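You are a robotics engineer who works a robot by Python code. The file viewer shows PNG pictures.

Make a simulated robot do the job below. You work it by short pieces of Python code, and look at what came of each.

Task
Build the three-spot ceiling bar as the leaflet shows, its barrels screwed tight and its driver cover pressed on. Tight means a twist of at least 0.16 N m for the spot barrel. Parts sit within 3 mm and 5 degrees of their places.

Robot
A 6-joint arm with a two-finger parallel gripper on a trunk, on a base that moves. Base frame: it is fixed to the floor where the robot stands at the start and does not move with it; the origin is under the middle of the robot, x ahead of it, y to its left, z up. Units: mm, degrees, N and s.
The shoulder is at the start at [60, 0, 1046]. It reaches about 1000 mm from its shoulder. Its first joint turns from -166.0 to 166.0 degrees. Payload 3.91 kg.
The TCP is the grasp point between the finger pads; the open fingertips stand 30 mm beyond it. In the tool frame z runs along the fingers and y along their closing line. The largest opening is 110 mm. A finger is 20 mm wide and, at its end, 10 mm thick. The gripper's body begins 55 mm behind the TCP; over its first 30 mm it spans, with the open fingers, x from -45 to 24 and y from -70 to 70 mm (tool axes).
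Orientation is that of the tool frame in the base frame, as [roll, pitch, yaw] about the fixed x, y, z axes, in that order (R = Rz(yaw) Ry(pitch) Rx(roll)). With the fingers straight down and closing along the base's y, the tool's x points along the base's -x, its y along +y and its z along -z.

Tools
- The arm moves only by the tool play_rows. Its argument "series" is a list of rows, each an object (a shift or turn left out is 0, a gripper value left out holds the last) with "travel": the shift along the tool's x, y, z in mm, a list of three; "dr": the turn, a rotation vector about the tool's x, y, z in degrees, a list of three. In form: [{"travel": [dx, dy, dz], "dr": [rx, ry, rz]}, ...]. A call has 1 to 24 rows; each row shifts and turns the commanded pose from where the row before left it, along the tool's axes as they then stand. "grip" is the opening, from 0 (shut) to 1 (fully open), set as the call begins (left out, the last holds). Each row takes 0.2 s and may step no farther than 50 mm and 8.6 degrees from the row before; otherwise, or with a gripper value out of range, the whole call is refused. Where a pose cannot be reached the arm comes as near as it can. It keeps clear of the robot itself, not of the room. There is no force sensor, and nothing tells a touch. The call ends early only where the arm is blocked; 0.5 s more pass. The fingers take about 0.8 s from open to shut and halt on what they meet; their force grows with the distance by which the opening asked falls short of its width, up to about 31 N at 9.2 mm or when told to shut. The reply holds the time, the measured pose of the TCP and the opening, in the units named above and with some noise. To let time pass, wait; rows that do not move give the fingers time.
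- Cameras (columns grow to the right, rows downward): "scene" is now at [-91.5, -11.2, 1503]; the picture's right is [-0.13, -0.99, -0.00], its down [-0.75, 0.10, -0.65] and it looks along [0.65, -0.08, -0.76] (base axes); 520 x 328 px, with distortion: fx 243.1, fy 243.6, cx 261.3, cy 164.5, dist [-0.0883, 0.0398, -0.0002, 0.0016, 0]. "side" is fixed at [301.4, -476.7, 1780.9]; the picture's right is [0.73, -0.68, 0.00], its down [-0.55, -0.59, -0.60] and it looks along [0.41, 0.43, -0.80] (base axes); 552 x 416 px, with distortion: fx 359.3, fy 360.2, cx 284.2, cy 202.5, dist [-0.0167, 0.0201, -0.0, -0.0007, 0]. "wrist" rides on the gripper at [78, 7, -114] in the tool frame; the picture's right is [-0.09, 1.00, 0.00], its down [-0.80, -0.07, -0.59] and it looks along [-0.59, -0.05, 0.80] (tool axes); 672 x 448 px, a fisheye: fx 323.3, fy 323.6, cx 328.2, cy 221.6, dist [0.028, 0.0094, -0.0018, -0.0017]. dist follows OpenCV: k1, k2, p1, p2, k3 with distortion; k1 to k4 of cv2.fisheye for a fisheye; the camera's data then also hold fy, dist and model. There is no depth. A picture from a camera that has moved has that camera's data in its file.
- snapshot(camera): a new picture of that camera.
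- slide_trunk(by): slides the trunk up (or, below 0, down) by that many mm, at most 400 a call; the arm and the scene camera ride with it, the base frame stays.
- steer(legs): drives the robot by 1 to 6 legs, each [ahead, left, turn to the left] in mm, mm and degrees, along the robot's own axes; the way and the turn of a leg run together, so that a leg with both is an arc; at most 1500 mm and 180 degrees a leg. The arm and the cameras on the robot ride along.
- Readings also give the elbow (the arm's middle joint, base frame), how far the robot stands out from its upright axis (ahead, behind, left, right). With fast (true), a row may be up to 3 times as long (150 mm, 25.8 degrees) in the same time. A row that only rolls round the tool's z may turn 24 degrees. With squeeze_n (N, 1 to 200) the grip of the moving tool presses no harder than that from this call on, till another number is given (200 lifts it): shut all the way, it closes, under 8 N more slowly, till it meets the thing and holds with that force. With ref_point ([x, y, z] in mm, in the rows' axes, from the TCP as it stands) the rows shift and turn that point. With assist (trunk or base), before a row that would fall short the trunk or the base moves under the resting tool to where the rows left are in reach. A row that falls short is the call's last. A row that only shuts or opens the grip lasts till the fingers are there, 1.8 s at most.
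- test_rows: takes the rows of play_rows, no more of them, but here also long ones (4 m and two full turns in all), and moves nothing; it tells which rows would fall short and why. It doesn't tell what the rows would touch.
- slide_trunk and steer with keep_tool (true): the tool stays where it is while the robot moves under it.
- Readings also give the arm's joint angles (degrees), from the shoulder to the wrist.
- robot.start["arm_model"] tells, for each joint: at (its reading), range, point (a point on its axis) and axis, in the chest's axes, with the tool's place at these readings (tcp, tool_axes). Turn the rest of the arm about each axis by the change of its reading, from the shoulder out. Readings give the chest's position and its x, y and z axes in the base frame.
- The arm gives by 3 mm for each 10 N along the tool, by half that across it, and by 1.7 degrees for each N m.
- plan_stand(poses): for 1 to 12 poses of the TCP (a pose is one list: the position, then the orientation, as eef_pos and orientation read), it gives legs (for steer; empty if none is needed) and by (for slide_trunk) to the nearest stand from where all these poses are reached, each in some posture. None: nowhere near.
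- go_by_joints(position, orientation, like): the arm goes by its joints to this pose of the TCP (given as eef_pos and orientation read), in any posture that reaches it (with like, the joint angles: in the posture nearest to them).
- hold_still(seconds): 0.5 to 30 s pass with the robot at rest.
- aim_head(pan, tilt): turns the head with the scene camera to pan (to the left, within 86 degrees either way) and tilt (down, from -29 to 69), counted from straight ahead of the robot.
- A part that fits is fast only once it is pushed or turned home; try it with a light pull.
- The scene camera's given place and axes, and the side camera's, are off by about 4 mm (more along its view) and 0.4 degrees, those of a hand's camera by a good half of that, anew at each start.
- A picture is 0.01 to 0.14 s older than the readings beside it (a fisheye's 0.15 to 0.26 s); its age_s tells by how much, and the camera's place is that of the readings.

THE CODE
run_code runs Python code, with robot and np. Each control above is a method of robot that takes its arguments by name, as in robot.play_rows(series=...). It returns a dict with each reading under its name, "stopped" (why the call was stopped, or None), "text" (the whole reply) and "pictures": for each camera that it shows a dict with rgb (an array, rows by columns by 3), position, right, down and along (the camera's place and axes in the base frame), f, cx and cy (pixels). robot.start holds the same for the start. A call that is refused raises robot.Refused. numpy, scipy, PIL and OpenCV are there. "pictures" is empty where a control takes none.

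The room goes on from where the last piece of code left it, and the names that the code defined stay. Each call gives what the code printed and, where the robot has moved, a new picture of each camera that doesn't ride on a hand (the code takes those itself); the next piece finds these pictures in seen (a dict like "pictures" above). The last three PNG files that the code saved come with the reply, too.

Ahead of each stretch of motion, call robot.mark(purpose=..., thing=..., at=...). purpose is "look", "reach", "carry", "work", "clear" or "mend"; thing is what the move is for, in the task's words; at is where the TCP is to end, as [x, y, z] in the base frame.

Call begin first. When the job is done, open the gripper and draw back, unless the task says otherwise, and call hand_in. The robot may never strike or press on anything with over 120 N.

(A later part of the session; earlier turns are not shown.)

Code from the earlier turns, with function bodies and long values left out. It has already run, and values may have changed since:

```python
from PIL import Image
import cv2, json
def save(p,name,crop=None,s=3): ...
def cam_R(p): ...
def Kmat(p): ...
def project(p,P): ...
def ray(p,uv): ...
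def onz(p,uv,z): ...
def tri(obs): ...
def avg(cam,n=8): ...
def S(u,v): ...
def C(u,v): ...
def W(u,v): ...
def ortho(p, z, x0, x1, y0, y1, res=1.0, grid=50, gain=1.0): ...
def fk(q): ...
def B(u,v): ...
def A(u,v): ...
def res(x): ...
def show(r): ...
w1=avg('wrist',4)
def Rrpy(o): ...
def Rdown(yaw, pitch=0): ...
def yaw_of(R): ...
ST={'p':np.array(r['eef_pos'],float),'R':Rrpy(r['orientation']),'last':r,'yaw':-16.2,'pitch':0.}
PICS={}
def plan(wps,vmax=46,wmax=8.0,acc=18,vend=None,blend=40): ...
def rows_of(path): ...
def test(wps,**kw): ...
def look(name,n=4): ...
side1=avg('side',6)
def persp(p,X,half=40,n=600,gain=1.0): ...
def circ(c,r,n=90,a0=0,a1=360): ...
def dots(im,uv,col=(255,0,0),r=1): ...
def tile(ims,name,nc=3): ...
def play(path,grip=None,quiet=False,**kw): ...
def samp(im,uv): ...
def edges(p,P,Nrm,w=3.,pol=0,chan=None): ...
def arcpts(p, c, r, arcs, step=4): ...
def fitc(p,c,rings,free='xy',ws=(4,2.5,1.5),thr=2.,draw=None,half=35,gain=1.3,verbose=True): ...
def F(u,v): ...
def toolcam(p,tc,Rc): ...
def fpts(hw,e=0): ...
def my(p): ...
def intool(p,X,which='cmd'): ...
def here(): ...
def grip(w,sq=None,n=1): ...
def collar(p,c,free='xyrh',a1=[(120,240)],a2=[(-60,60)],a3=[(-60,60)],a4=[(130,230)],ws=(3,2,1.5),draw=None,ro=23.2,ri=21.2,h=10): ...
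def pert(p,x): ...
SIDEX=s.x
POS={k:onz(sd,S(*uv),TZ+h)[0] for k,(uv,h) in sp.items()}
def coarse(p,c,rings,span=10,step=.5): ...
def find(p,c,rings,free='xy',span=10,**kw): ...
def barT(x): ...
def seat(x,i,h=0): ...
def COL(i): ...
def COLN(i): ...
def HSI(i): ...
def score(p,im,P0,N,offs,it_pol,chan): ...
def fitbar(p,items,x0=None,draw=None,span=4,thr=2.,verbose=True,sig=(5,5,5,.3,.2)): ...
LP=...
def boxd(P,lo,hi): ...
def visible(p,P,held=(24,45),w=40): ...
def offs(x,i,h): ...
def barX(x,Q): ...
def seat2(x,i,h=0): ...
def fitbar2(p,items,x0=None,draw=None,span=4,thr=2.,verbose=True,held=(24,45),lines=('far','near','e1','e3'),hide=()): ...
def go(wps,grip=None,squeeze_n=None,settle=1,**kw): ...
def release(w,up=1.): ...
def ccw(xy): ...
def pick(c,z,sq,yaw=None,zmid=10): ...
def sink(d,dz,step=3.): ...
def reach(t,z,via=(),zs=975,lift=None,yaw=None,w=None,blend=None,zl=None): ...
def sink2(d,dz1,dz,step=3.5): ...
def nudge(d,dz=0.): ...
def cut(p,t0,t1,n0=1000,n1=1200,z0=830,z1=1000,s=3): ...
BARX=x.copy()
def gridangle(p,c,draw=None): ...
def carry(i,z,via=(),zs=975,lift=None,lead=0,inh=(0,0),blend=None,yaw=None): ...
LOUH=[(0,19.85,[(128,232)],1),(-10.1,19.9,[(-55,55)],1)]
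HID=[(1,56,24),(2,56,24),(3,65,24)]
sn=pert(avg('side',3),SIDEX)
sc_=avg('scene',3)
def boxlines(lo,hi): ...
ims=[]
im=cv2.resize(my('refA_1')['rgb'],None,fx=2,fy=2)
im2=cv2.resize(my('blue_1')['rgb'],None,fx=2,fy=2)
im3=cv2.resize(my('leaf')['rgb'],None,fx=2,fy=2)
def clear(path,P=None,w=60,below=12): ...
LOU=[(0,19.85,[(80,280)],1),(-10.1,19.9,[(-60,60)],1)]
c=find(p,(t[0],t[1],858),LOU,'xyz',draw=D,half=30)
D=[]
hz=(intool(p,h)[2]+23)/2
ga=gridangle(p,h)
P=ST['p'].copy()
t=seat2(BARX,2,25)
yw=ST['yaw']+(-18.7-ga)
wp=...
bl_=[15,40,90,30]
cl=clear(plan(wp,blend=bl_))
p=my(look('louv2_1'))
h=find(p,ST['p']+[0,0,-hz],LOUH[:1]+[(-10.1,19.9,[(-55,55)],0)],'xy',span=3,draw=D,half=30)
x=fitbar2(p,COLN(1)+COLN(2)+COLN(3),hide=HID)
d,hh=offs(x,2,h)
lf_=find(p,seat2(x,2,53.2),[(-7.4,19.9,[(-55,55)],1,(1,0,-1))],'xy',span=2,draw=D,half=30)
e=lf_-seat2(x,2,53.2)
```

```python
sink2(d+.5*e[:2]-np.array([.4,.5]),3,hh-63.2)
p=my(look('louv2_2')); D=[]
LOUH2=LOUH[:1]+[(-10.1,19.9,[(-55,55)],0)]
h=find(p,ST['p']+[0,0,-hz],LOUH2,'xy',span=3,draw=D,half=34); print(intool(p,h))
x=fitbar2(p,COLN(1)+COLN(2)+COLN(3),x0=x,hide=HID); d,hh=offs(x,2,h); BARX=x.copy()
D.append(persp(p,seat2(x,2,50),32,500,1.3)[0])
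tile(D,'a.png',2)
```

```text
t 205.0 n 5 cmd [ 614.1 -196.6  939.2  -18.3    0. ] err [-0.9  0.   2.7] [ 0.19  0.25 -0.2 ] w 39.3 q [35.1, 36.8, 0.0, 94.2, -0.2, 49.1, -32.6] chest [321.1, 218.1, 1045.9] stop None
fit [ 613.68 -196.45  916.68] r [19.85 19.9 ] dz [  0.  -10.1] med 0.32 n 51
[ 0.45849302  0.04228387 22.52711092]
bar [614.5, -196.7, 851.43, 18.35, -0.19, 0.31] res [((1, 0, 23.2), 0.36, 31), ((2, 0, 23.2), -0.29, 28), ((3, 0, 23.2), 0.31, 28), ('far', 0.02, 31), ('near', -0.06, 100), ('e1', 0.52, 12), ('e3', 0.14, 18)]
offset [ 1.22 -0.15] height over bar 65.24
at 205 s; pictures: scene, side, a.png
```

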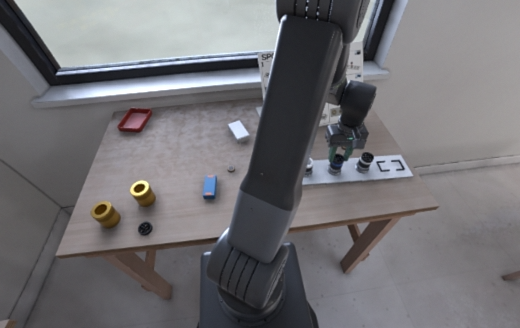

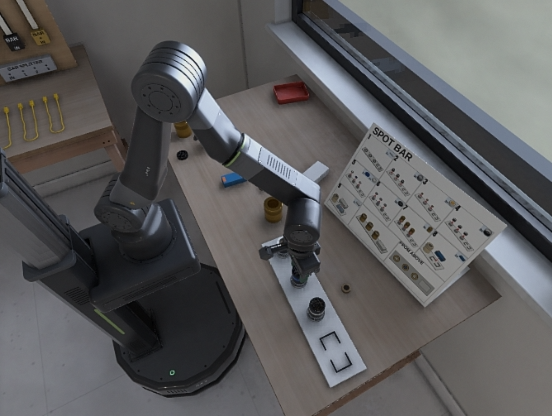

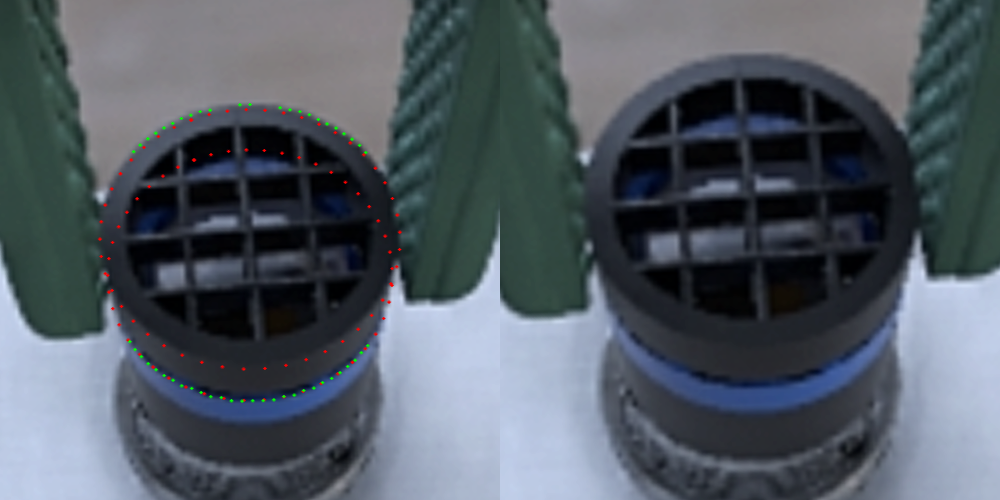

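```python
a=PICS['louv2_1']['rgb'][::-1,::-1][215:325,290:400]; b=PICS['louv2_2']['rgb'][::-1,::-1][215:325,290:400]
g=lambda im:(255*(im/255.)**.6).astype(np.uint8)
save(np.hstack([g(a),g(b)]),'a.png',s=8)
for k in ('louv2_1','louv2_2'):
    q=my(k); c0=q['cmd'][0]+[0,0,-hz]
    h1=fitc(q,c0,[(0,19.85,[(128,232)],1)],'xy',ws=(3,2,1.5),verbose=False); h2=fitc(q,c0,[(0,16.4,[(-70,70)],1)],'xy',ws=(3,2,1.5),verbose=False,thr=.5)
    print(k,'far rim',intool(q,h1).round(2),'near inner rim',intool(q,h2).round(2))
lf_=find(p,seat2(x,2,53.2),[(-7.4,19.9,[(-55,55)],1,(1,0,-1))],'xy',span=2); print('lens off seat',lf_-seat2(x,2,53.2))
```

```text
louv2_1 far rim [-0.44 -0.03 22.53] near inner rim [-0.2   0.11 22.53]
louv2_2 far rim [-0.45 -0.01 22.53] near inner rim [-0.18  0.15 22.53]
fit [ 614.14 -196.69  904.63] r [19.9] dz [-7.4] med 0.08 n 28
lens off seat [-0.6827147  -0.06952785  0.        ]
at 205 s; pictures: a.png
```

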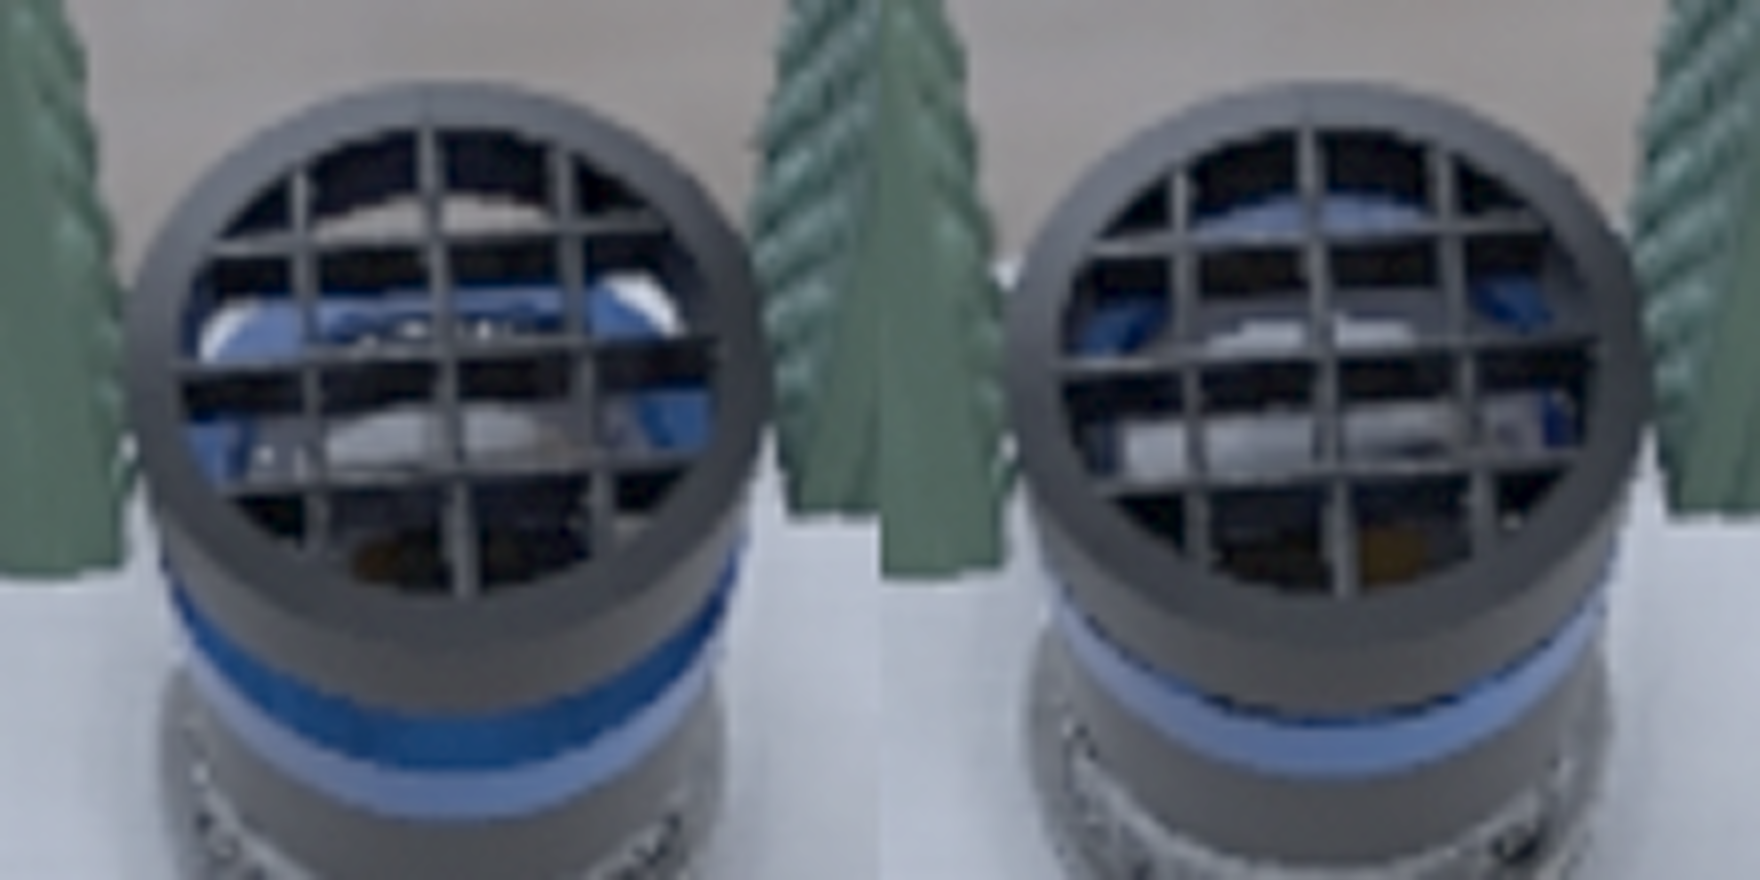

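```python
nudge([0,0.],-1.2)
robot.mark(purpose='clear',thing='louvre 2',at=[614,-197,985])
release(60,1.0)
p=my(look('louv2_3')); D=[]
HID=[(1,56,24),(2,65,24),(3,65,24)]
x=fitbar2(p,COLN(1)+COLN(2)+COLN(3),x0=x,hide=HID,held=(0,36)); BARX=x.copy()
h=find(p,seat2(x,2,63.3),[(0,19.85,[(80,280)],1),(-10.1,19.9,[(-55,55)],1)],'xyz',span=3,draw=D,half=34); offs(x,2,h)
D.append(persp(p,seat2(x,2,50),32,500,1.3)[0])
q=my('hsB_2'); la=find(q,(647,424,857),[(0,19.85,[(100,260)],1),(-10.1,19.9,[(-60,60)],1)],'xy',draw=D,half=30); print(gridangle(q,la))
tile(D,'a.png')
```

```text
t 205.7 n 3 cmd [ 614.1 -196.6  938.   -18.3    0. ] err [-1.1  1.2  2. ] [ 0.16  0.16 -0.2 ] w 39.3 q [35.1, 36.8, 0.0, 94.2, -0.2, 49.0, -32.7] chest [321.1, 218.1, 1045.9] stop None
t 206.9 n 3 cmd [ 614.1 -196.6  939.   -18.3    0. ] err [-1.4  0.8  1.2] [ 0.19  0.25 -0.2 ] w 60.1 q [35.2, 36.9, 0.0, 94.1, -0.1, 49.1, -32.8] chest [321.1, 218.1, 1045.9] stop None
bar [615.15, -196.59, 853.75, 18.33, -0.19, 0.29] res [((1, 0, 23.2), 0.22, 31), ((2, 0, 23.2), -0.27, 30), ((3, 0, 23.2), 0.3, 29), ('far', -0.0, 25), ('near', -0.08, 98), ('e1', 0.69, 12), ('e3', 0.1, 17)]
fit [ 614.38 -196.64  916.08] r [19.85 19.9 ] dz [  0.  -10.1] med 0.1 n 79
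offset [1.13 0.14] height over bar 62.33
fit [648.69 426.5  857.  ] r [19.85 19.9 ] dz [  0.  -10.1] med 0.1 n 41
42.5
at 207 s; pictures: scene, side, a.png
```

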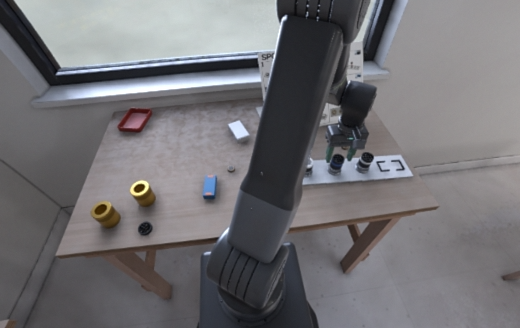

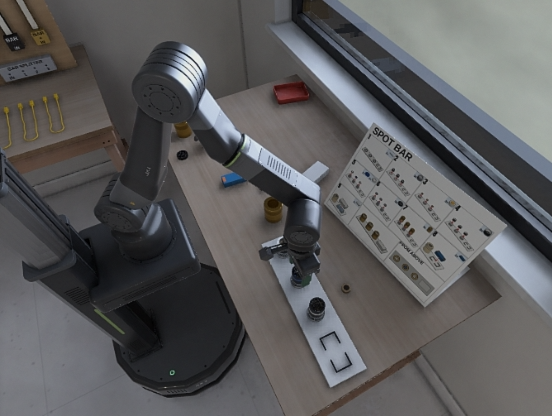

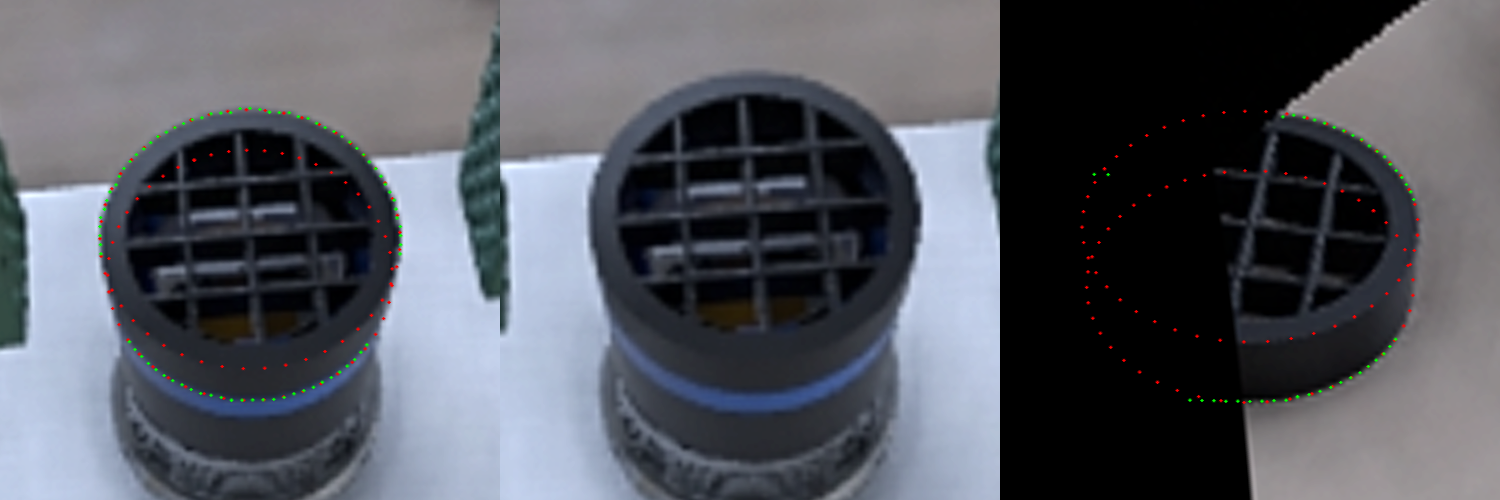

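```python
t=np.array([647.5,425.])
robot.mark(purpose='reach',thing='louvre 3',at=[t[0],t[1],880])
reach(t,898,zs=985,zl=965,yaw=-47.1)
p=my(look('louvA_1')); save(p['rgb'][::-1,::-1],'w.png',s=2); D=[]
c=find(p,(t[0],t[1],857),LOU,'xyz',draw=D,half=30); print(gridangle(p,c))
tile(D,'a.png',1)
```

```text
leaflet clearance (np.float64(208.4), 'fing', array([ 614., -197.,  945.]))
t 211.4 n 19 cmd [647.5 425.  898.  -47.1   0. ] err [-2.   0.   1.8] [-0.27  0.29  0.3 ] w 60.1 q [-66.7, 32.5, 0.0, 114.7, 0.2, 33.0, 97.2] chest [321.7, 219.4, 1045.5] stop None
fit [650.03 425.79 855.71] r [19.85 19.9 ] dz [  0.  -10.1] med 0.1 n 82
42.0
at 211 s; pictures: scene, side, w.png, a.png
```

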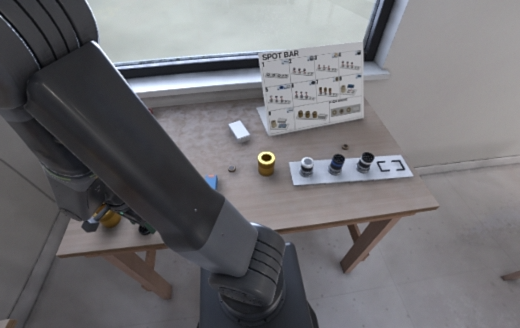

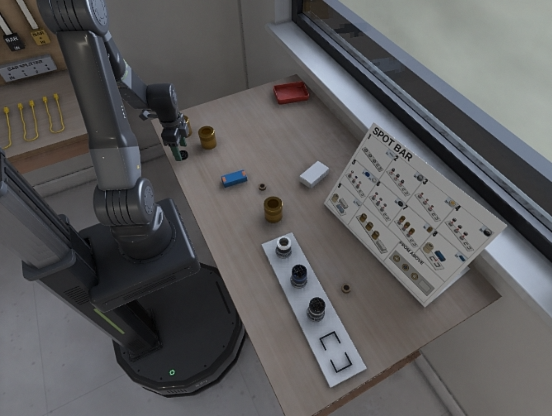

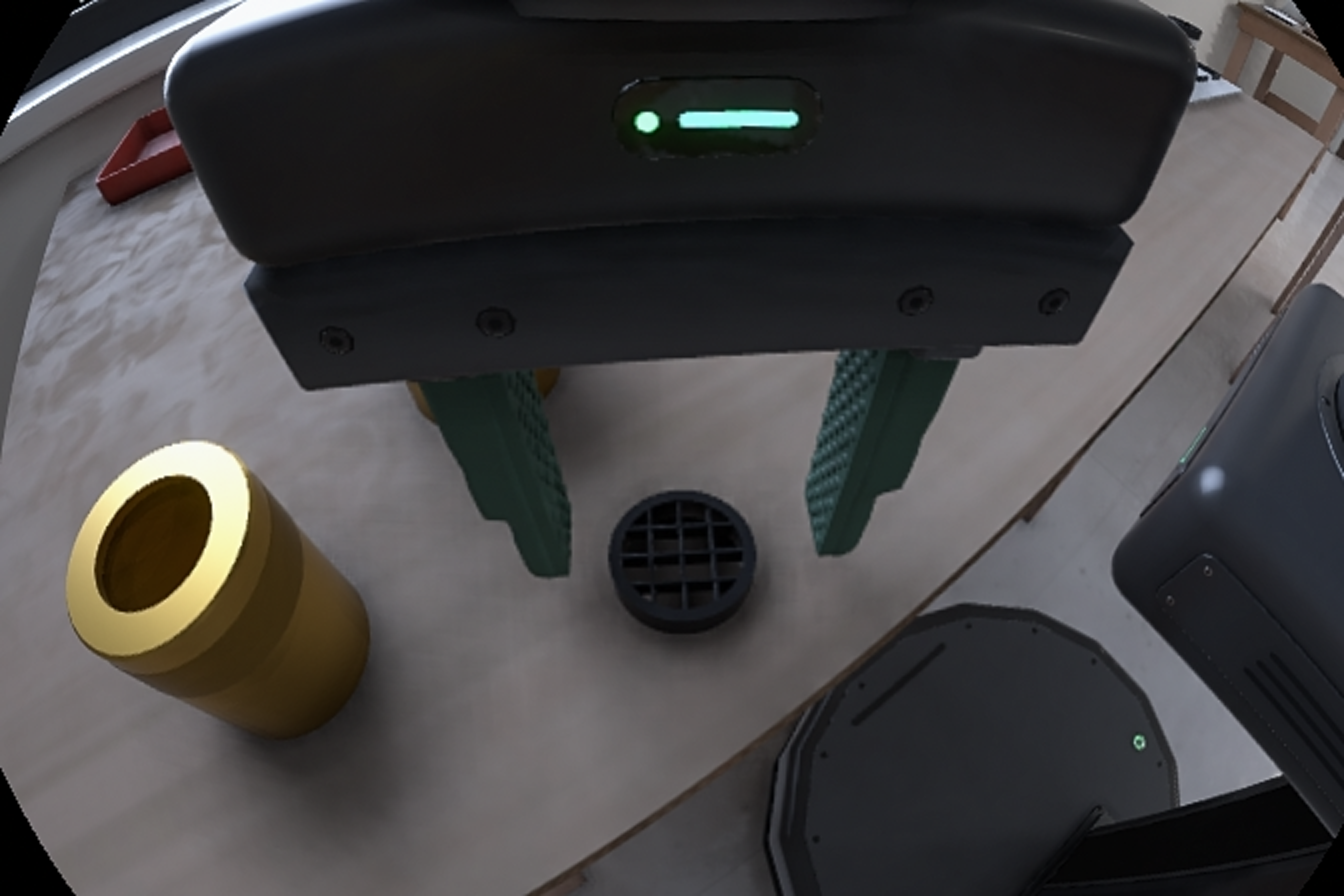

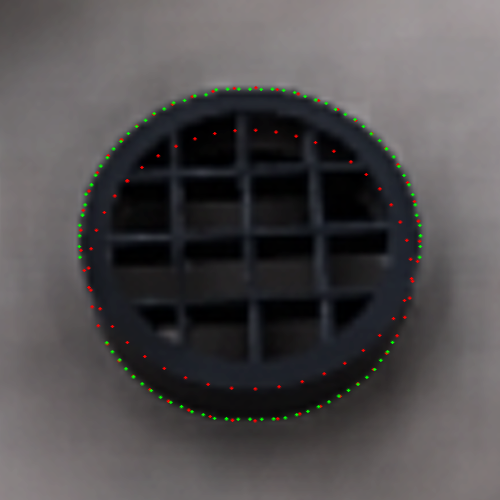

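```python
BAR_=[(0,26.7,[(90,270)],1,(-1,0,1)),(0.3,17,[(0,356)],1),(-62,27,[(-60,60)],1,(-1,0,1))]
D=[]
b=find(p,(720,523,912),BAR_,'xyzh',draw=D,half=55); POS['barrelA']=b
pick(c,878.8,20)
p=my(look('louvA_2'))
h=find(p,ST['p']+[0,0,-22.8],LOUH,'xyz',span=3); hz=(intool(p,h)[2]+23)/2; print(intool(p,h)); ga=gridangle(p,h); print(ga)
robot.mark(purpose='carry',thing='louvre 3',at=[646,-102,940])
yw=ST['yaw']+((-18.4-ga+45)%90-45); print(yw)
carry(1,948,zs=985,lift=965,yaw=yw,blend=[35,30])
p=my(look('louv1_1'))
LOUH3=[(0,19.85,[(128,232)],1),(0,16.4,[(-70,70)],1)]
h=find(p,ST['p']+[0,0,-hz],LOUH3,'xy',span=2,thr=.5,draw=D,half=30); print(intool(p,h))
x=fitbar2(p,COLN(1)+COLN(2)+COLN(3),hide=HID); d,hh=offs(x,1,h)
lf_=find(p,seat2(x,1,53.3),[(-7.15,19.9,[(-55,55)],-1)],'xy',span=2); e=lf_-seat2(x,1,53.3); print('lens off seat',e)
D.append(persp(p,seat2(x,2,42),40,500,1.3)[0])
tile(D,'a.png')
```

```text
fit [720.22 520.82 911.64] r [26.7 17.  27. ] dz [  0.     0.08 -63.46] med 0.11 n 167
t 212.4 n 3 cmd [650.  425.8 878.8 -47.1   0. ] err [-1.4  1.4  2.2] [-0.27  0.29  0.3 ] w 60.1 q [-66.6, 35.6, 0.0, 114.7, 0.2, 29.9, 97.1] chest [321.8, 219.6, 1045.5] stop None
t 214.1 n 1 cmd [650.  425.8 878.8 -47.1   0. ] err [-1.   1.2  2. ] [0.   0.14 0.3 ] w 39.3 q [-66.5, 35.6, 0.0, 114.8, 0.3, 29.6, 96.8] chest [321.7, 219.6, 1045.5] stop None
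fit [649.24 426.67 856.2 ] r [19.85 19.9 ] dz [  0.  -10.1] med 0.1 n 55
[ 1.18510186  0.02048779 22.60036567]
42.0
-17.500000000000007
t 218.6 n 18 cmd [ 646.7 -101.6  948.   -17.5    0. ] err [-0.3  1.1  2.2] [ 0.06  0.19 -0.1 ] w 39.3 q [23.0, 30.6, 0.0, 103.5, -0.1, 46.1, -21.6] chest [321.4, 217.6, 1045.0] stop None
fit [ 645.91 -101.36  925.2 ] r [19.85 16.4 ] dz [0. 0.] med 0.2 n 54
[ 0.87051297  0.00295174 22.80018283]
bar [613.92, -196.38, 854.53, 18.48, -0.43, 0.66] res [((1, 0, 23.2), -0.21, 28), ((2, 0, 23.2), 0.07, 28), ((3, 0, 23.2), 0.06, 24), ('far', 0.1, 24), ('near', 0.02, 76), ('e1', 0.08, 18)]
offset [0.64 0.07] height over bar 71.42
fit [ 646.78 -100.79  907.08] r [19.9] dz [-7.15] med 0.2 n 28
lens off seat [0.46791726 0.56815088 0.        ]
at 219 s; pictures: scene, side, a.png
```

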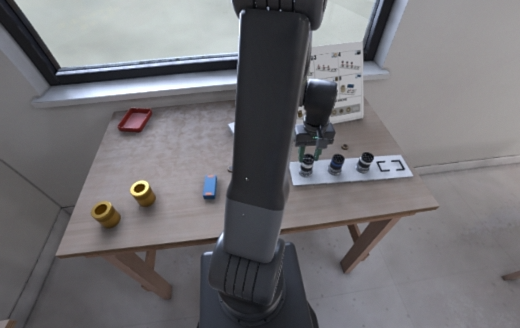

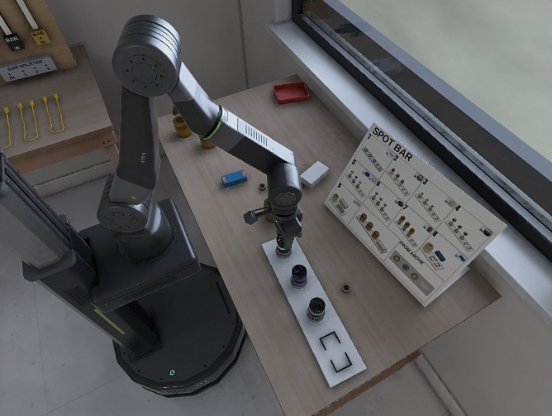

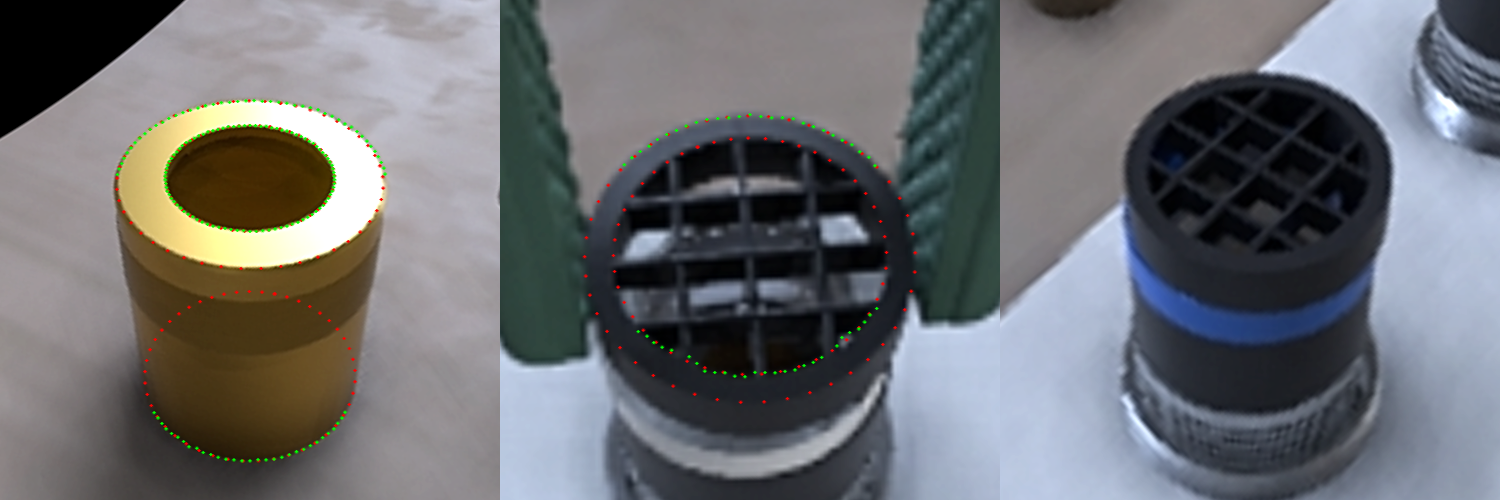

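```python
def sink2(d,dz1,dz,step=3.5):
    P=ST['p'].copy(); d=np.array(d); pa=[np.r_[P[:2]+d*.65,P[2]-dz1*.4,ST['yaw'],0],np.r_[P[:2]+d,P[2]-dz1,ST['yaw'],0]]
    n=max(1,int(np.ceil((dz-dz1)/step))); s=1-(1-np.linspace(0,1,n+1)[1:])**1.3
    pa+=[np.r_[P[:2]+d,P[2]-dz1-(dz-dz1)*f,ST['yaw'],0] for f in s]
    return play(pa+[pa[-1]]*2)
sink2(d+.5*e[:2]-np.array([.6,.8]),3,hh-62.8)
p=my(look('louv1_2')); D=[]
h=find(p,ST['p']+[0,0,-hz],LOUH3,'xy',span=2,thr=.5,draw=D,half=34); print(intool(p,h))
x=fitbar2(p,COLN(1)+COLN(2)+COLN(3),x0=x,hide=HID); d,hh=offs(x,1,h); BARX=x.copy()
D.append(persp(p,seat2(x,1,50),32,500,1.3)[0])
tile(D,'a.png',2)
```

```text
t 219.9 n 6 cmd [ 647.  -102.1  939.4  -17.5    0. ] err [0.7 0.5 1.1] [ 0.06  0.19 -0.1 ] w 39.3 q [23.1, 31.7, 0.0, 103.9, -0.1, 44.6, -21.6] chest [321.4, 217.6, 1045.0] stop None
fit [ 646.12 -101.85  916.58] r [19.85 16.4 ] dz [0. 0.] med 0.29 n 57
[ 0.92221234 -0.05307182 22.80018283]
bar [614.13, -197.71, 854.77, 18.51, -0.42, 0.7] res [((1, 0, 23.2), -0.26, 30), ((2, 0, 23.2), 0.09, 31), ((3, 0, 23.2), 0.07, 25), ('far', 0.02, 20), ('near', -0.1, 73), ('e1', 0.01, 17)]
offset [ 0.62 -0.84] height over bar 62.54
at 220 s; pictures: scene, side, a.png
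```

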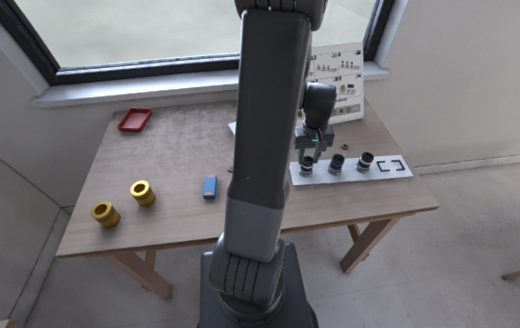

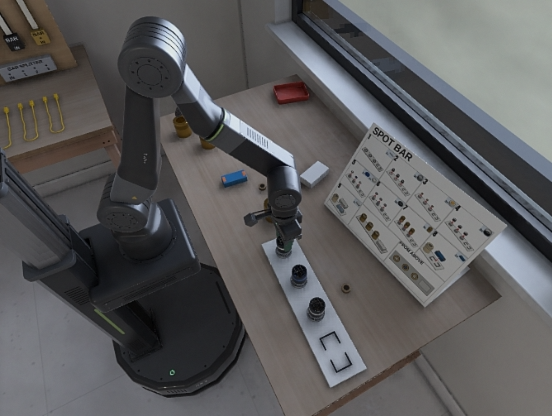

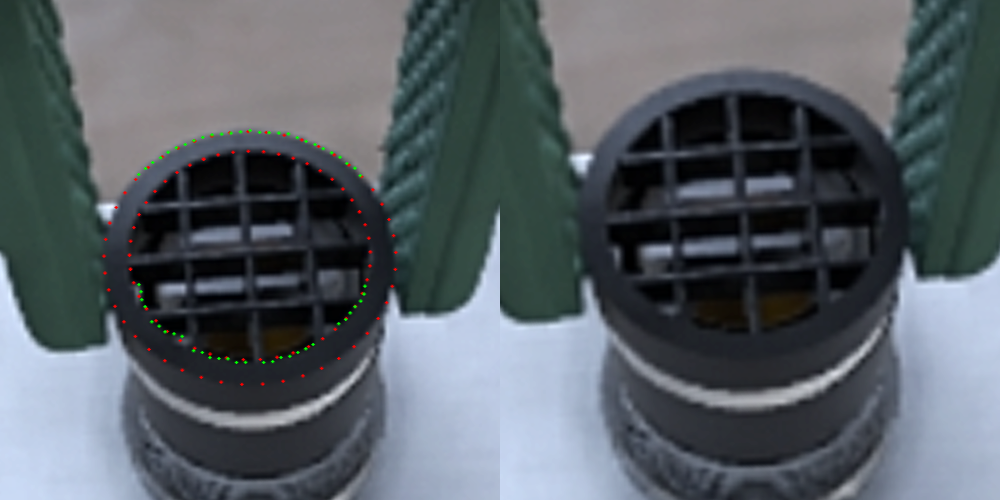

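```python
robot.mark(purpose='clear',thing='louvre 3',at=[647,-102,985])
release(74,.8)
p=my(look('louv1_3')); D=[]
HID=[(i,65,24) for i in (1,2,3)]
x=fitbar2(p,COLN(1)+COLN(2)+COLN(3),x0=x,hide=HID,held=(0,36)); BARX=x.copy()
h=find(p,seat2(x,1,63),[(0,19.85,[(80,280)],1),(-10.1,19.9,[(-55,55)],1)],'xyz',span=3,draw=D,half=34); offs(x,1,h)
BRL=[(0,26.7,[(90,270)],1,(-1,0,1)),(0.1,17,[(0,356)],1),(-63.4,27,[(-60,60)],1,(-1,0,1))]
b=find(p,(712,14,912),BRL,'xyz',draw=D,half=55)
robot.mark(purpose='reach',thing='spot barrel 1',at=[b[0],b[1],914])
P=ST['p'].copy()
wp=[(P[0],P[1],975,ST['yaw']+3,0),(b[0],b[1],972,45,0),(b[0],b[1],950,52,0)]
print(clear(plan(wp,blend=[20,20])))
go(wp,blend=[20,20],settle=2)
p=my(look('bC_1')); save(p['rgb'][::-1,::-1],'w.png',s=2)
c=find(p,b,BRL,'xyz',draw=D,half=50,span=6); print(intool(p,c))
tile(D,'a.png')
```

```text
t 221.1 n 3 cmd [ 647.  -102.1  940.2  -17.5    0. ] err [0.7 1.  0.7] [ 0.19  0.26 -0.1 ] w 74.5 q [23.0, 31.6, 0.0, 104.0, -0.1, 44.7, -21.6] chest [321.4, 217.6, 1045.0] stop None
bar [614.48, -198.0, 855.51, 18.49, -0.43, 0.66] res [((1, 0, 23.2), -0.2, 30), ((2, 0, 23.2), 0.0, 31), ((3, 0, 23.2), 0.07, 25), ('far', -0.09, 21), ('near', -0.09, 72), ('e1', 0.11, 14)]
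fit [ 646.46 -101.98  916.89] r [19.85 19.9 ] dz [  0.  -10.1] med 0.11 n 79
offset [ 0.56 -0.95] height over bar 62.14
fit [710.53  13.48 913.71] r [26.7 17.  27. ] dz [  0.    0.1 -63.4] med 0.2 n 167
(np.float64(127.9), 'fing', array([711.,  13., 950.]))
t 223.8 n 13 cmd [710.5  13.5 950.   52.    0. ] err [0.6 0.6 0.1] [0.  0.  0.3] w 74.5 q [3.4, 28.2, 0.0, 107.5, -0.1, 44.4, -71.8] chest [321.7, 218.0, 1045.0] stop None
fit [711.38  13.64 914.66] r [26.7 17.  27. ] dz [  0.    0.1 -63.4] med 0.2 n 164
[-0.65001417 -0.57156554 35.33987536]
at 224 s; pictures: scene, side, w.png, a.png
```

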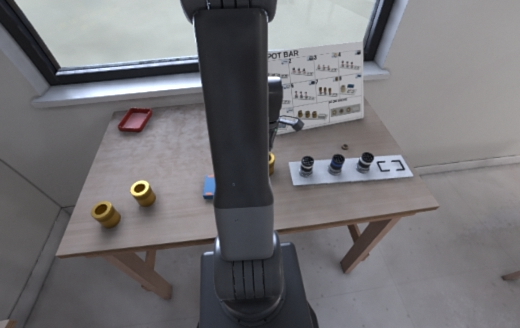

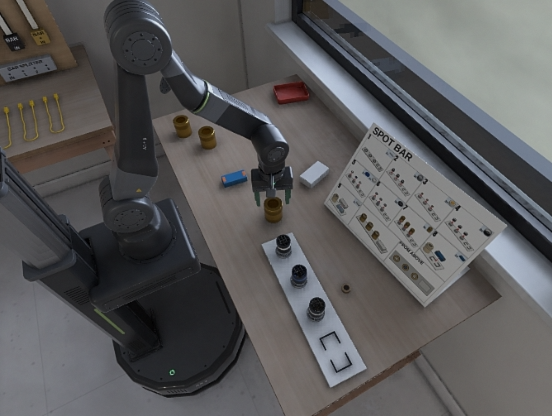

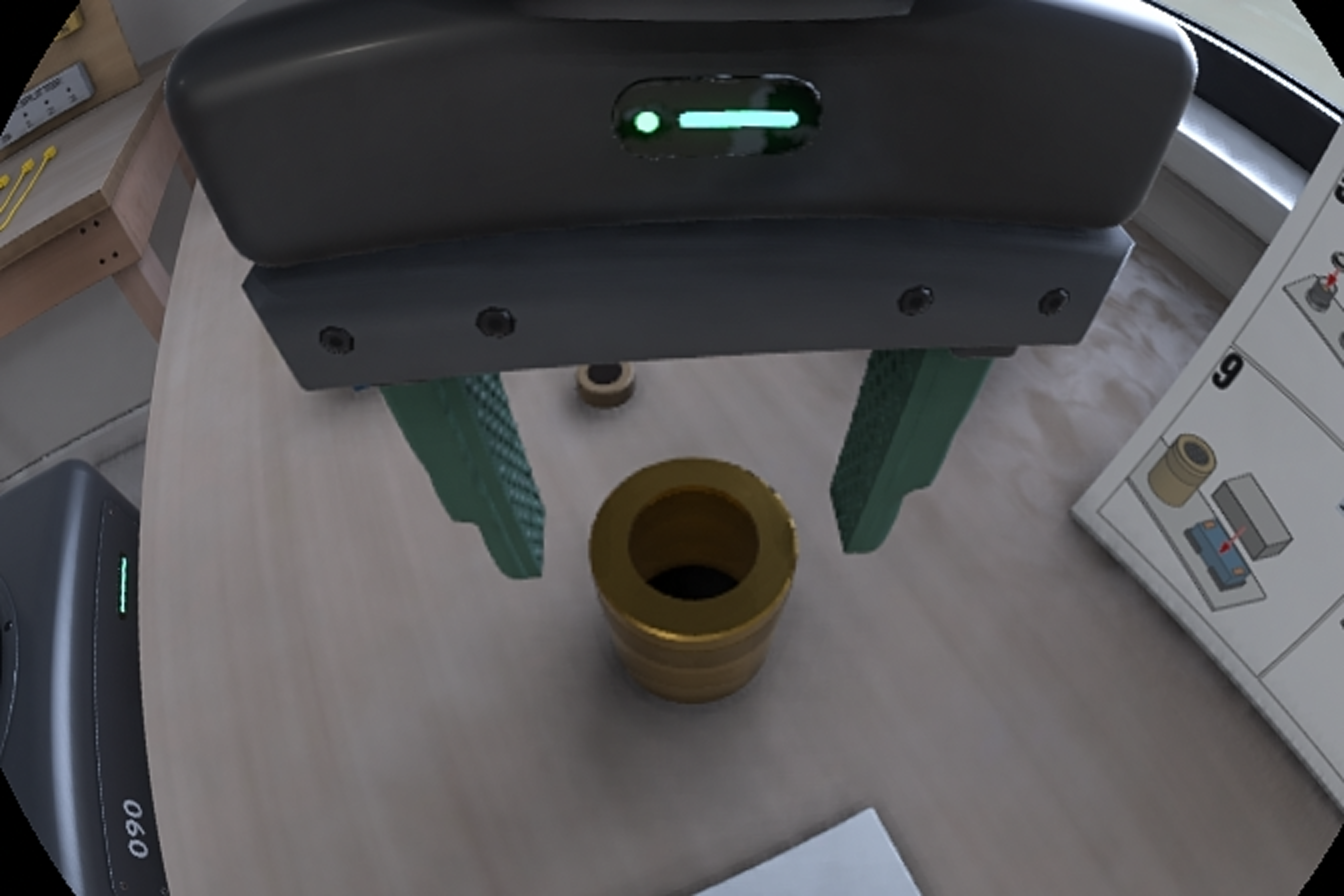

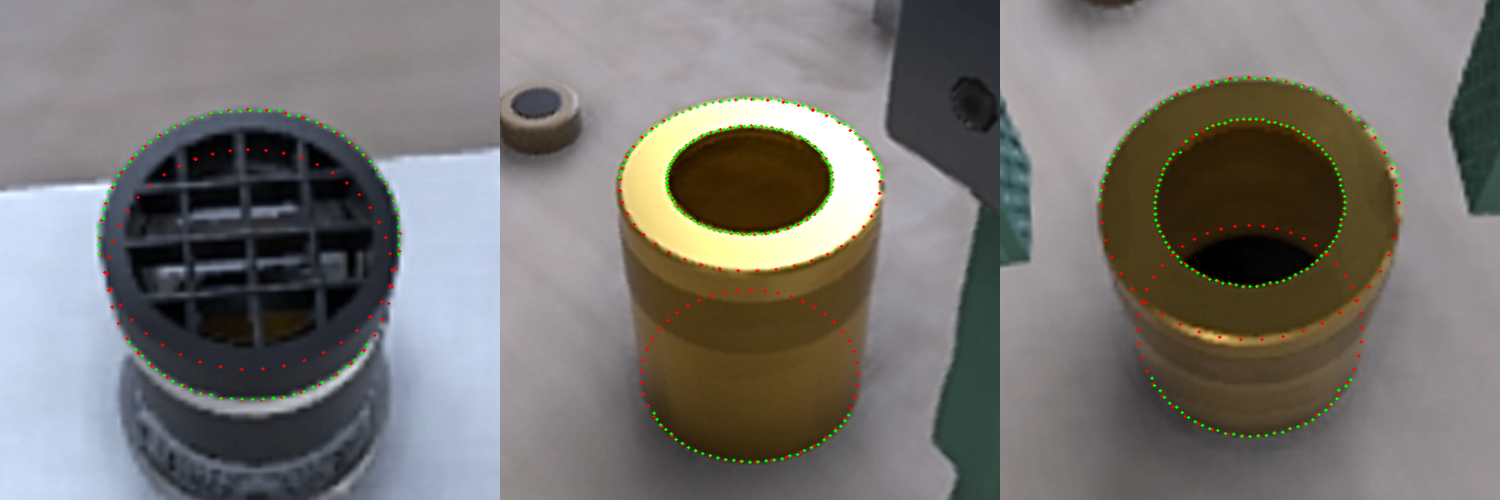

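```python
go([(c[0],c[1],930,52,0),(c[0],c[1],916.5,52,0)],vend=7,blend=8,settle=0)
grip(0,20)
p=my(look('bC_2')); D=[]
BRH=[(0.1,17,[(0,356)],1),(-63.4,27,[(-50,50)],0,(-1,0,1))]
h=find(p,ST['p']+[0,0,-2],BRH[:1],'xyz',span=3,draw=D,half=40); print(intool(p,h)); 
h2=fitc(p,h,BRH,'xyh',ws=(2,1.5),draw=D,half=55); hz=intool(p,h)[2]
t=seat2(BARX,1,0); P=ST['p'].copy()
wp=[(P[0],P[1],1012,70,0),(t[0],t[1],1012,120,0),(t[0],t[1],992,124,0)]
print(clear(plan(wp,blend=[35,20]))); test(wp,blend=[35,20])
robot.mark(purpose='carry',thing='spot barrel 1',at=[t[0],t[1],926])
go(wp,blend=[35,20],settle=2,vend=10)
p=my(look('b1_1')); save(p['rgb'][::-1,::-1],'w.png',s=2)
h=find(p,ST['p']+[0,0,-hz],BRH[:1],'xy',span=3,draw=D,half=40); print(intool(p,h))
tile(D,'a.png')
```

```text
t 224.7 n 3 cmd [711.4  13.6 916.5  52.    0. ] err [0.2 0.2 0.2] [0.06 0.08 0.2 ] w 74.5 q [3.3, 32.6, 0.0, 108.7, -0.1, 38.8, -71.7] chest [321.8, 218.0, 1045.0] stop None
t 226.1 n 1 cmd [711.4  13.6 916.5  52.    0. ] err [0.2 0.2 0.5] [0.  0.  0.2] w 55.7 q [3.3, 32.6, 0.0, 108.6, -0.1, 38.8, -71.7] chest [321.7, 218.1, 1045.1] stop None
fit [711.09  13.95 914.06] r [17.] dz [0.1] med 0.1 n 90
[-0.06356013  0.42250162  2.44373297]
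fit [711.11  13.93 914.06] r [17. 27.] dz [  0.1  -62.96] med 0.19 n 115
(np.float64(118.7), 'fing', array([711.,  14., 922.]))
11 every row is in reach
t 229.0 n 14 cmd [ 646.2 -103.2  992.   124.     0. ] err [-1.   0.1  0.2] [ 0.14 -0.03  0.1 ] w 55.8 q [23.4, 25.8, 0.0, 101.1, 0.1, 53.2, -163.8] chest [321.4, 217.6, 1045.0] stop None
fit [ 647.1  -105.55  989.56] r [17.] dz [0.1] med 0.28 n 40
[2.49334734 0.5722165  2.44373297]
at 229 s; pictures: scene, side, w.png, a.png
```

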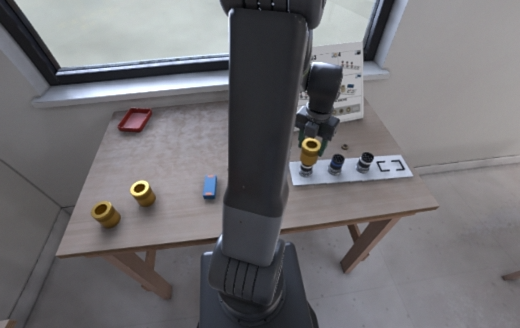

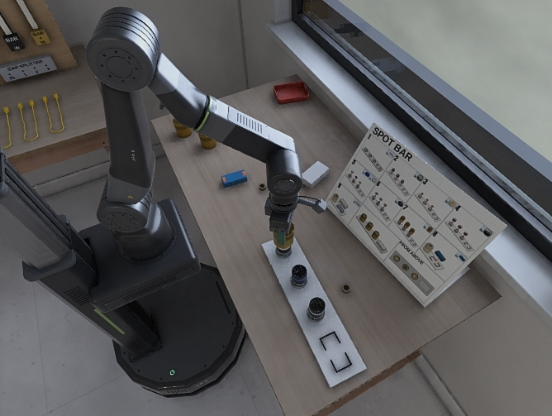

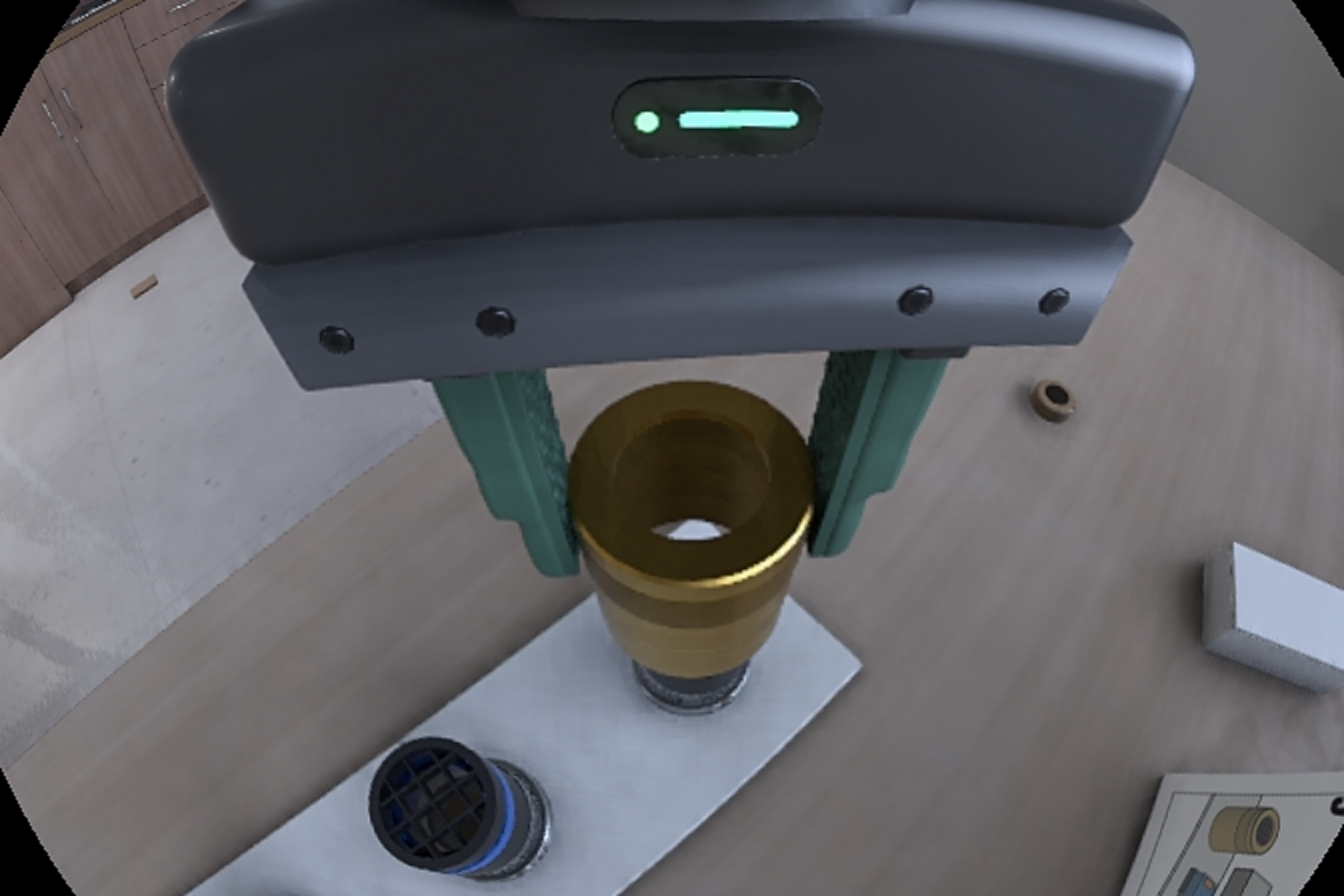

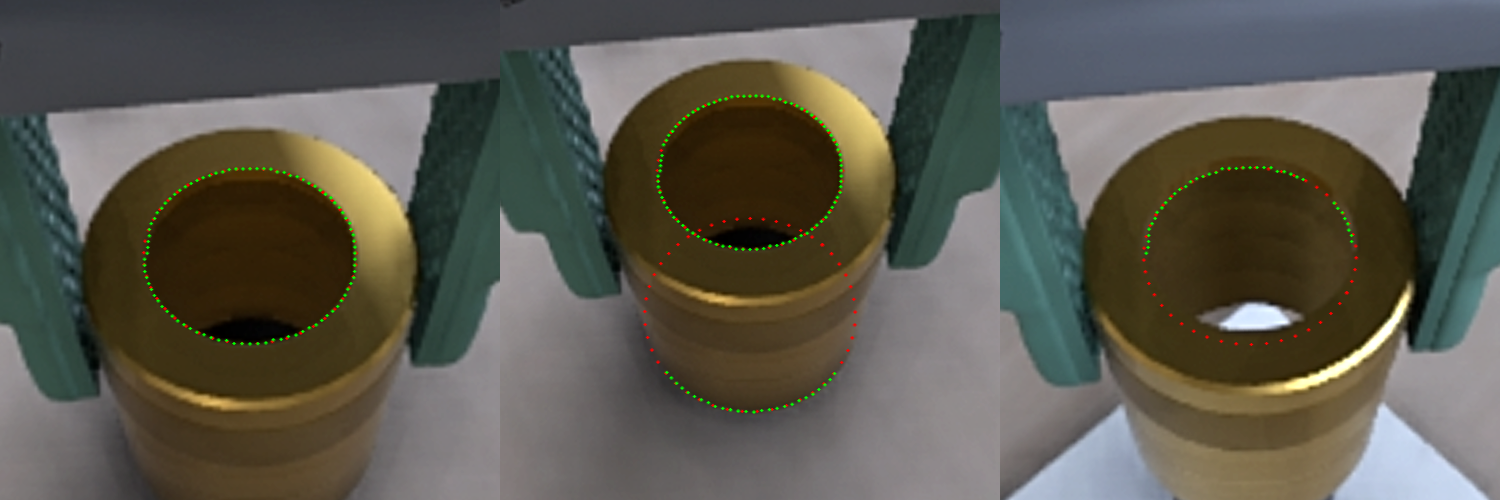

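```python
import inspect
TILT={'mu':np.array([0,0.]),'sig':np.array([.25,.15])}
def tiltprior(yaw):
    # the small tilt seen at yaw -18 is mostly the camera's, so it turns with the hand
    a=np.radians(yaw+18.3); v=np.array([-.25,.45]); return np.array([[np.cos(a),-np.sin(a)],[np.sin(a),np.cos(a)]])@v+[-.08,.1]
def fb(p,seats,x0=None,**kw):
    x0=(BARX if x0 is None else x0).copy(); x0[4:6]=tiltprior(yaw_of(p['cmd'][1]))
    return fitbar2(p,sum([COLN(i) for i in seats],[]),x0=x0,**kw)
BRH=[(0,26.9,[(135,225)],1,(-1,0,1)),(-63.4,27,[(-50,50)],1,(-1,0,1))]
D=[]
for k in ('bC_2','b1_1'):
    q=my(k); 
    for rr in (BRH[:1],BRH[1:]):
        h=fitc(q,q['cmd'][0]+[0,0,-hz],rr,'xy',ws=(3,2,1.5),verbose=False,draw=D if k=='b1_1' else None,half=45); print(k,intool(q,h).round(2))
HID=[(i,65,24) for i in (1,2,3)]
x=fb(p,(1,2),hide=HID,held=(31,70),draw='b.png')
h=fitc(p,ST['p']+[0,0,-hz],BRH,'xy',ws=(3,2,1.5)); print(intool(p,h)); d,hh=offs(x,1,h)
hb=fitc(p,ST['p']+[0,0,-hz],BRH[1:],'xy',ws=(3,2,1.5))-[0,0,63.4]; offs(x,1,hb)
tile(D,'a.png',2)
```

```text
bC_2 [0.6  0.17 2.44]
bC_2 [-0.11  0.06  2.44]
b1_1 [0.77 0.27 2.44]
b1_1 [ 0.14 -0.01  2.44]
bar [614.63, -196.31, 852.46, 18.44, -0.11, -0.44] res [((1, 0, 23.2), 0.04, 27), ((2, 0, 23.2), 0.06, 29), ('far', 0.0, 31), ('near', -0.0, 46), ('e1', -0.02, 9)]
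fit [ 646.31 -103.35  989.56] r [26.9 27. ] dz [  0.  -63.4] med 0.3 n 49
[ 0.23110342 -0.00530809  2.44373297]
offset [-0.98  2.49] height over bar 137.29
fit [ 646.27 -103.27  989.56] r [27.] dz [-63.4] med 0.09 n 26
offset [-0.5   2.14] height over bar 73.89
at 229 s; pictures: b.png, a.png
```

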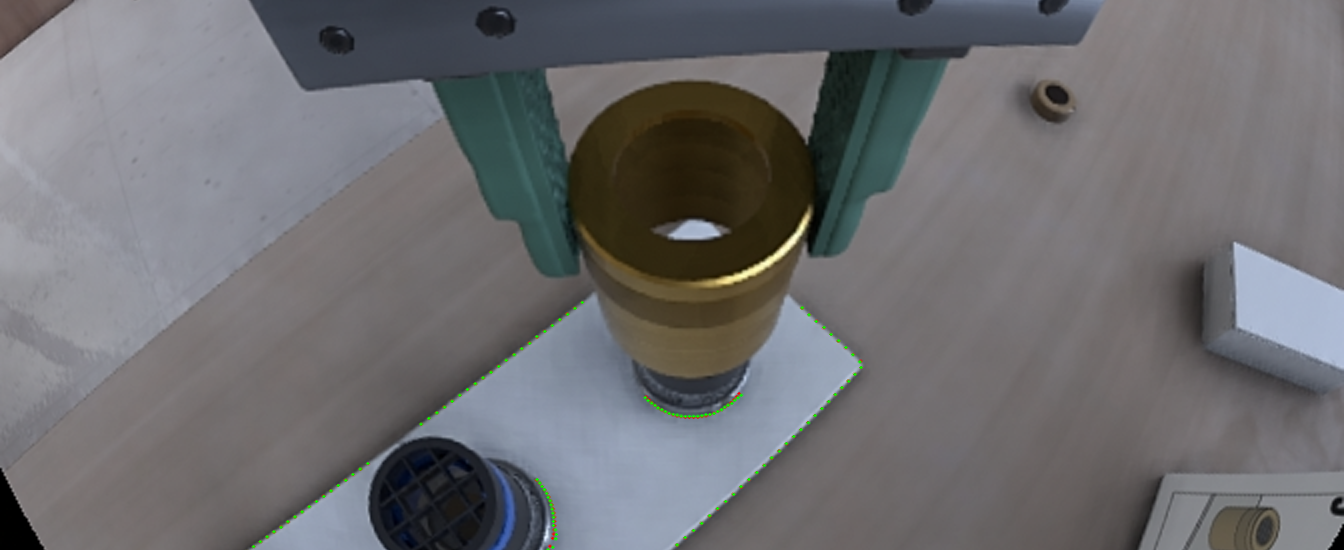

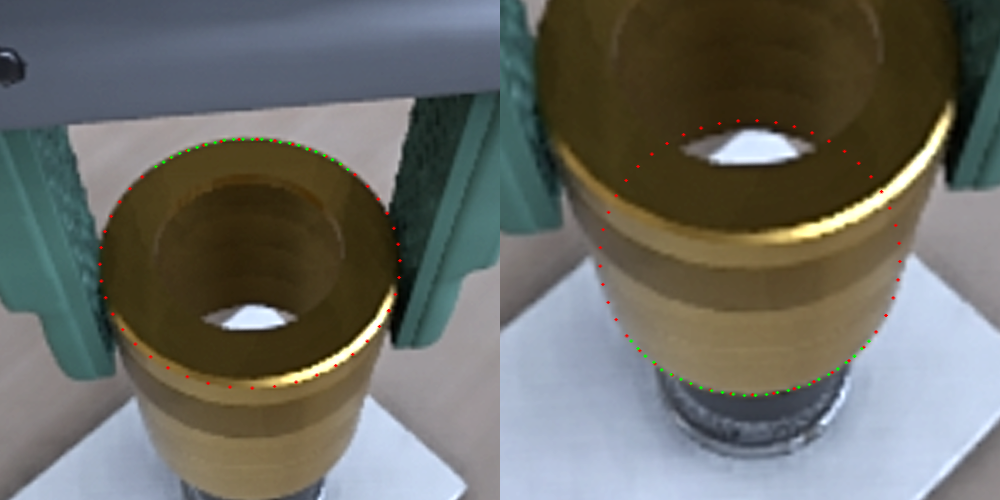

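```python
P=ST['p'].copy(); xy=P[:2]+[-1.0,1.4]
pa=[np.r_[P[:2]+(xy-P[:2])*f,P[2]-dz,124,0] for f,dz in ((.6,3),(1,8),(1,16),(1,26),(1,37),(1,47),(1,55),(1,59),(1,59),(1,59))]
play(pa)
p=my(look('b1_2')); D=[]
def barrel(p,i,x,draw=None,seats=(1,2),HID=None):
    x=fb(p,[s for s in seats],x0=x,hide=HID,held=(31,70),draw='b.png')
    hb=fitc(p,p['cmd'][0]+[0,0,-hz],BRH[1:],'xy',ws=(3,2,1.5),verbose=False,draw=draw,half=40)
    ht=fitc(p,p['cmd'][0]+[0,0,-hz],BRH[:1],'xy',ws=(3,2,1.5),verbose=False)
    print('in hand top',intool(p,ht).round(2),'bottom',intool(p,hb).round(2))
    d,hh=offs(x,i,hb-[0,0,63.4]); return x,d,hh
x,d,hh=barrel(p,1,x,D,seats=(2,),HID=[(1,80,31),(2,65,24),(3,65,24)])
tile(D,'a.png',1)
```

```text
t 231.1 n 10 cmd [ 645.2 -101.8  933.   124.     0. ] err [-0.1  2.8  1.7] [-0.   0.   0.1] w 55.8 q [23.1, 32.0, 0.0, 104.8, 0.0, 43.1, -163.5] chest [321.4, 217.6, 1045.1] stop None
bar [614.35, -198.26, 852.43, 18.8, 0.11, -0.46] res [((2, 0, 23.2), 0.09, 27), ('far', 0.0, 29), ('near', 0.0, 35), ('e1', -0.11, 5)]
in hand top [0.74 0.27 2.44] bottom [0.19 0.03 2.44]
offset [ 1.19 -1.65] height over bar 14.53
at 231 s; pictures: scene, side, b.png, a.png
```

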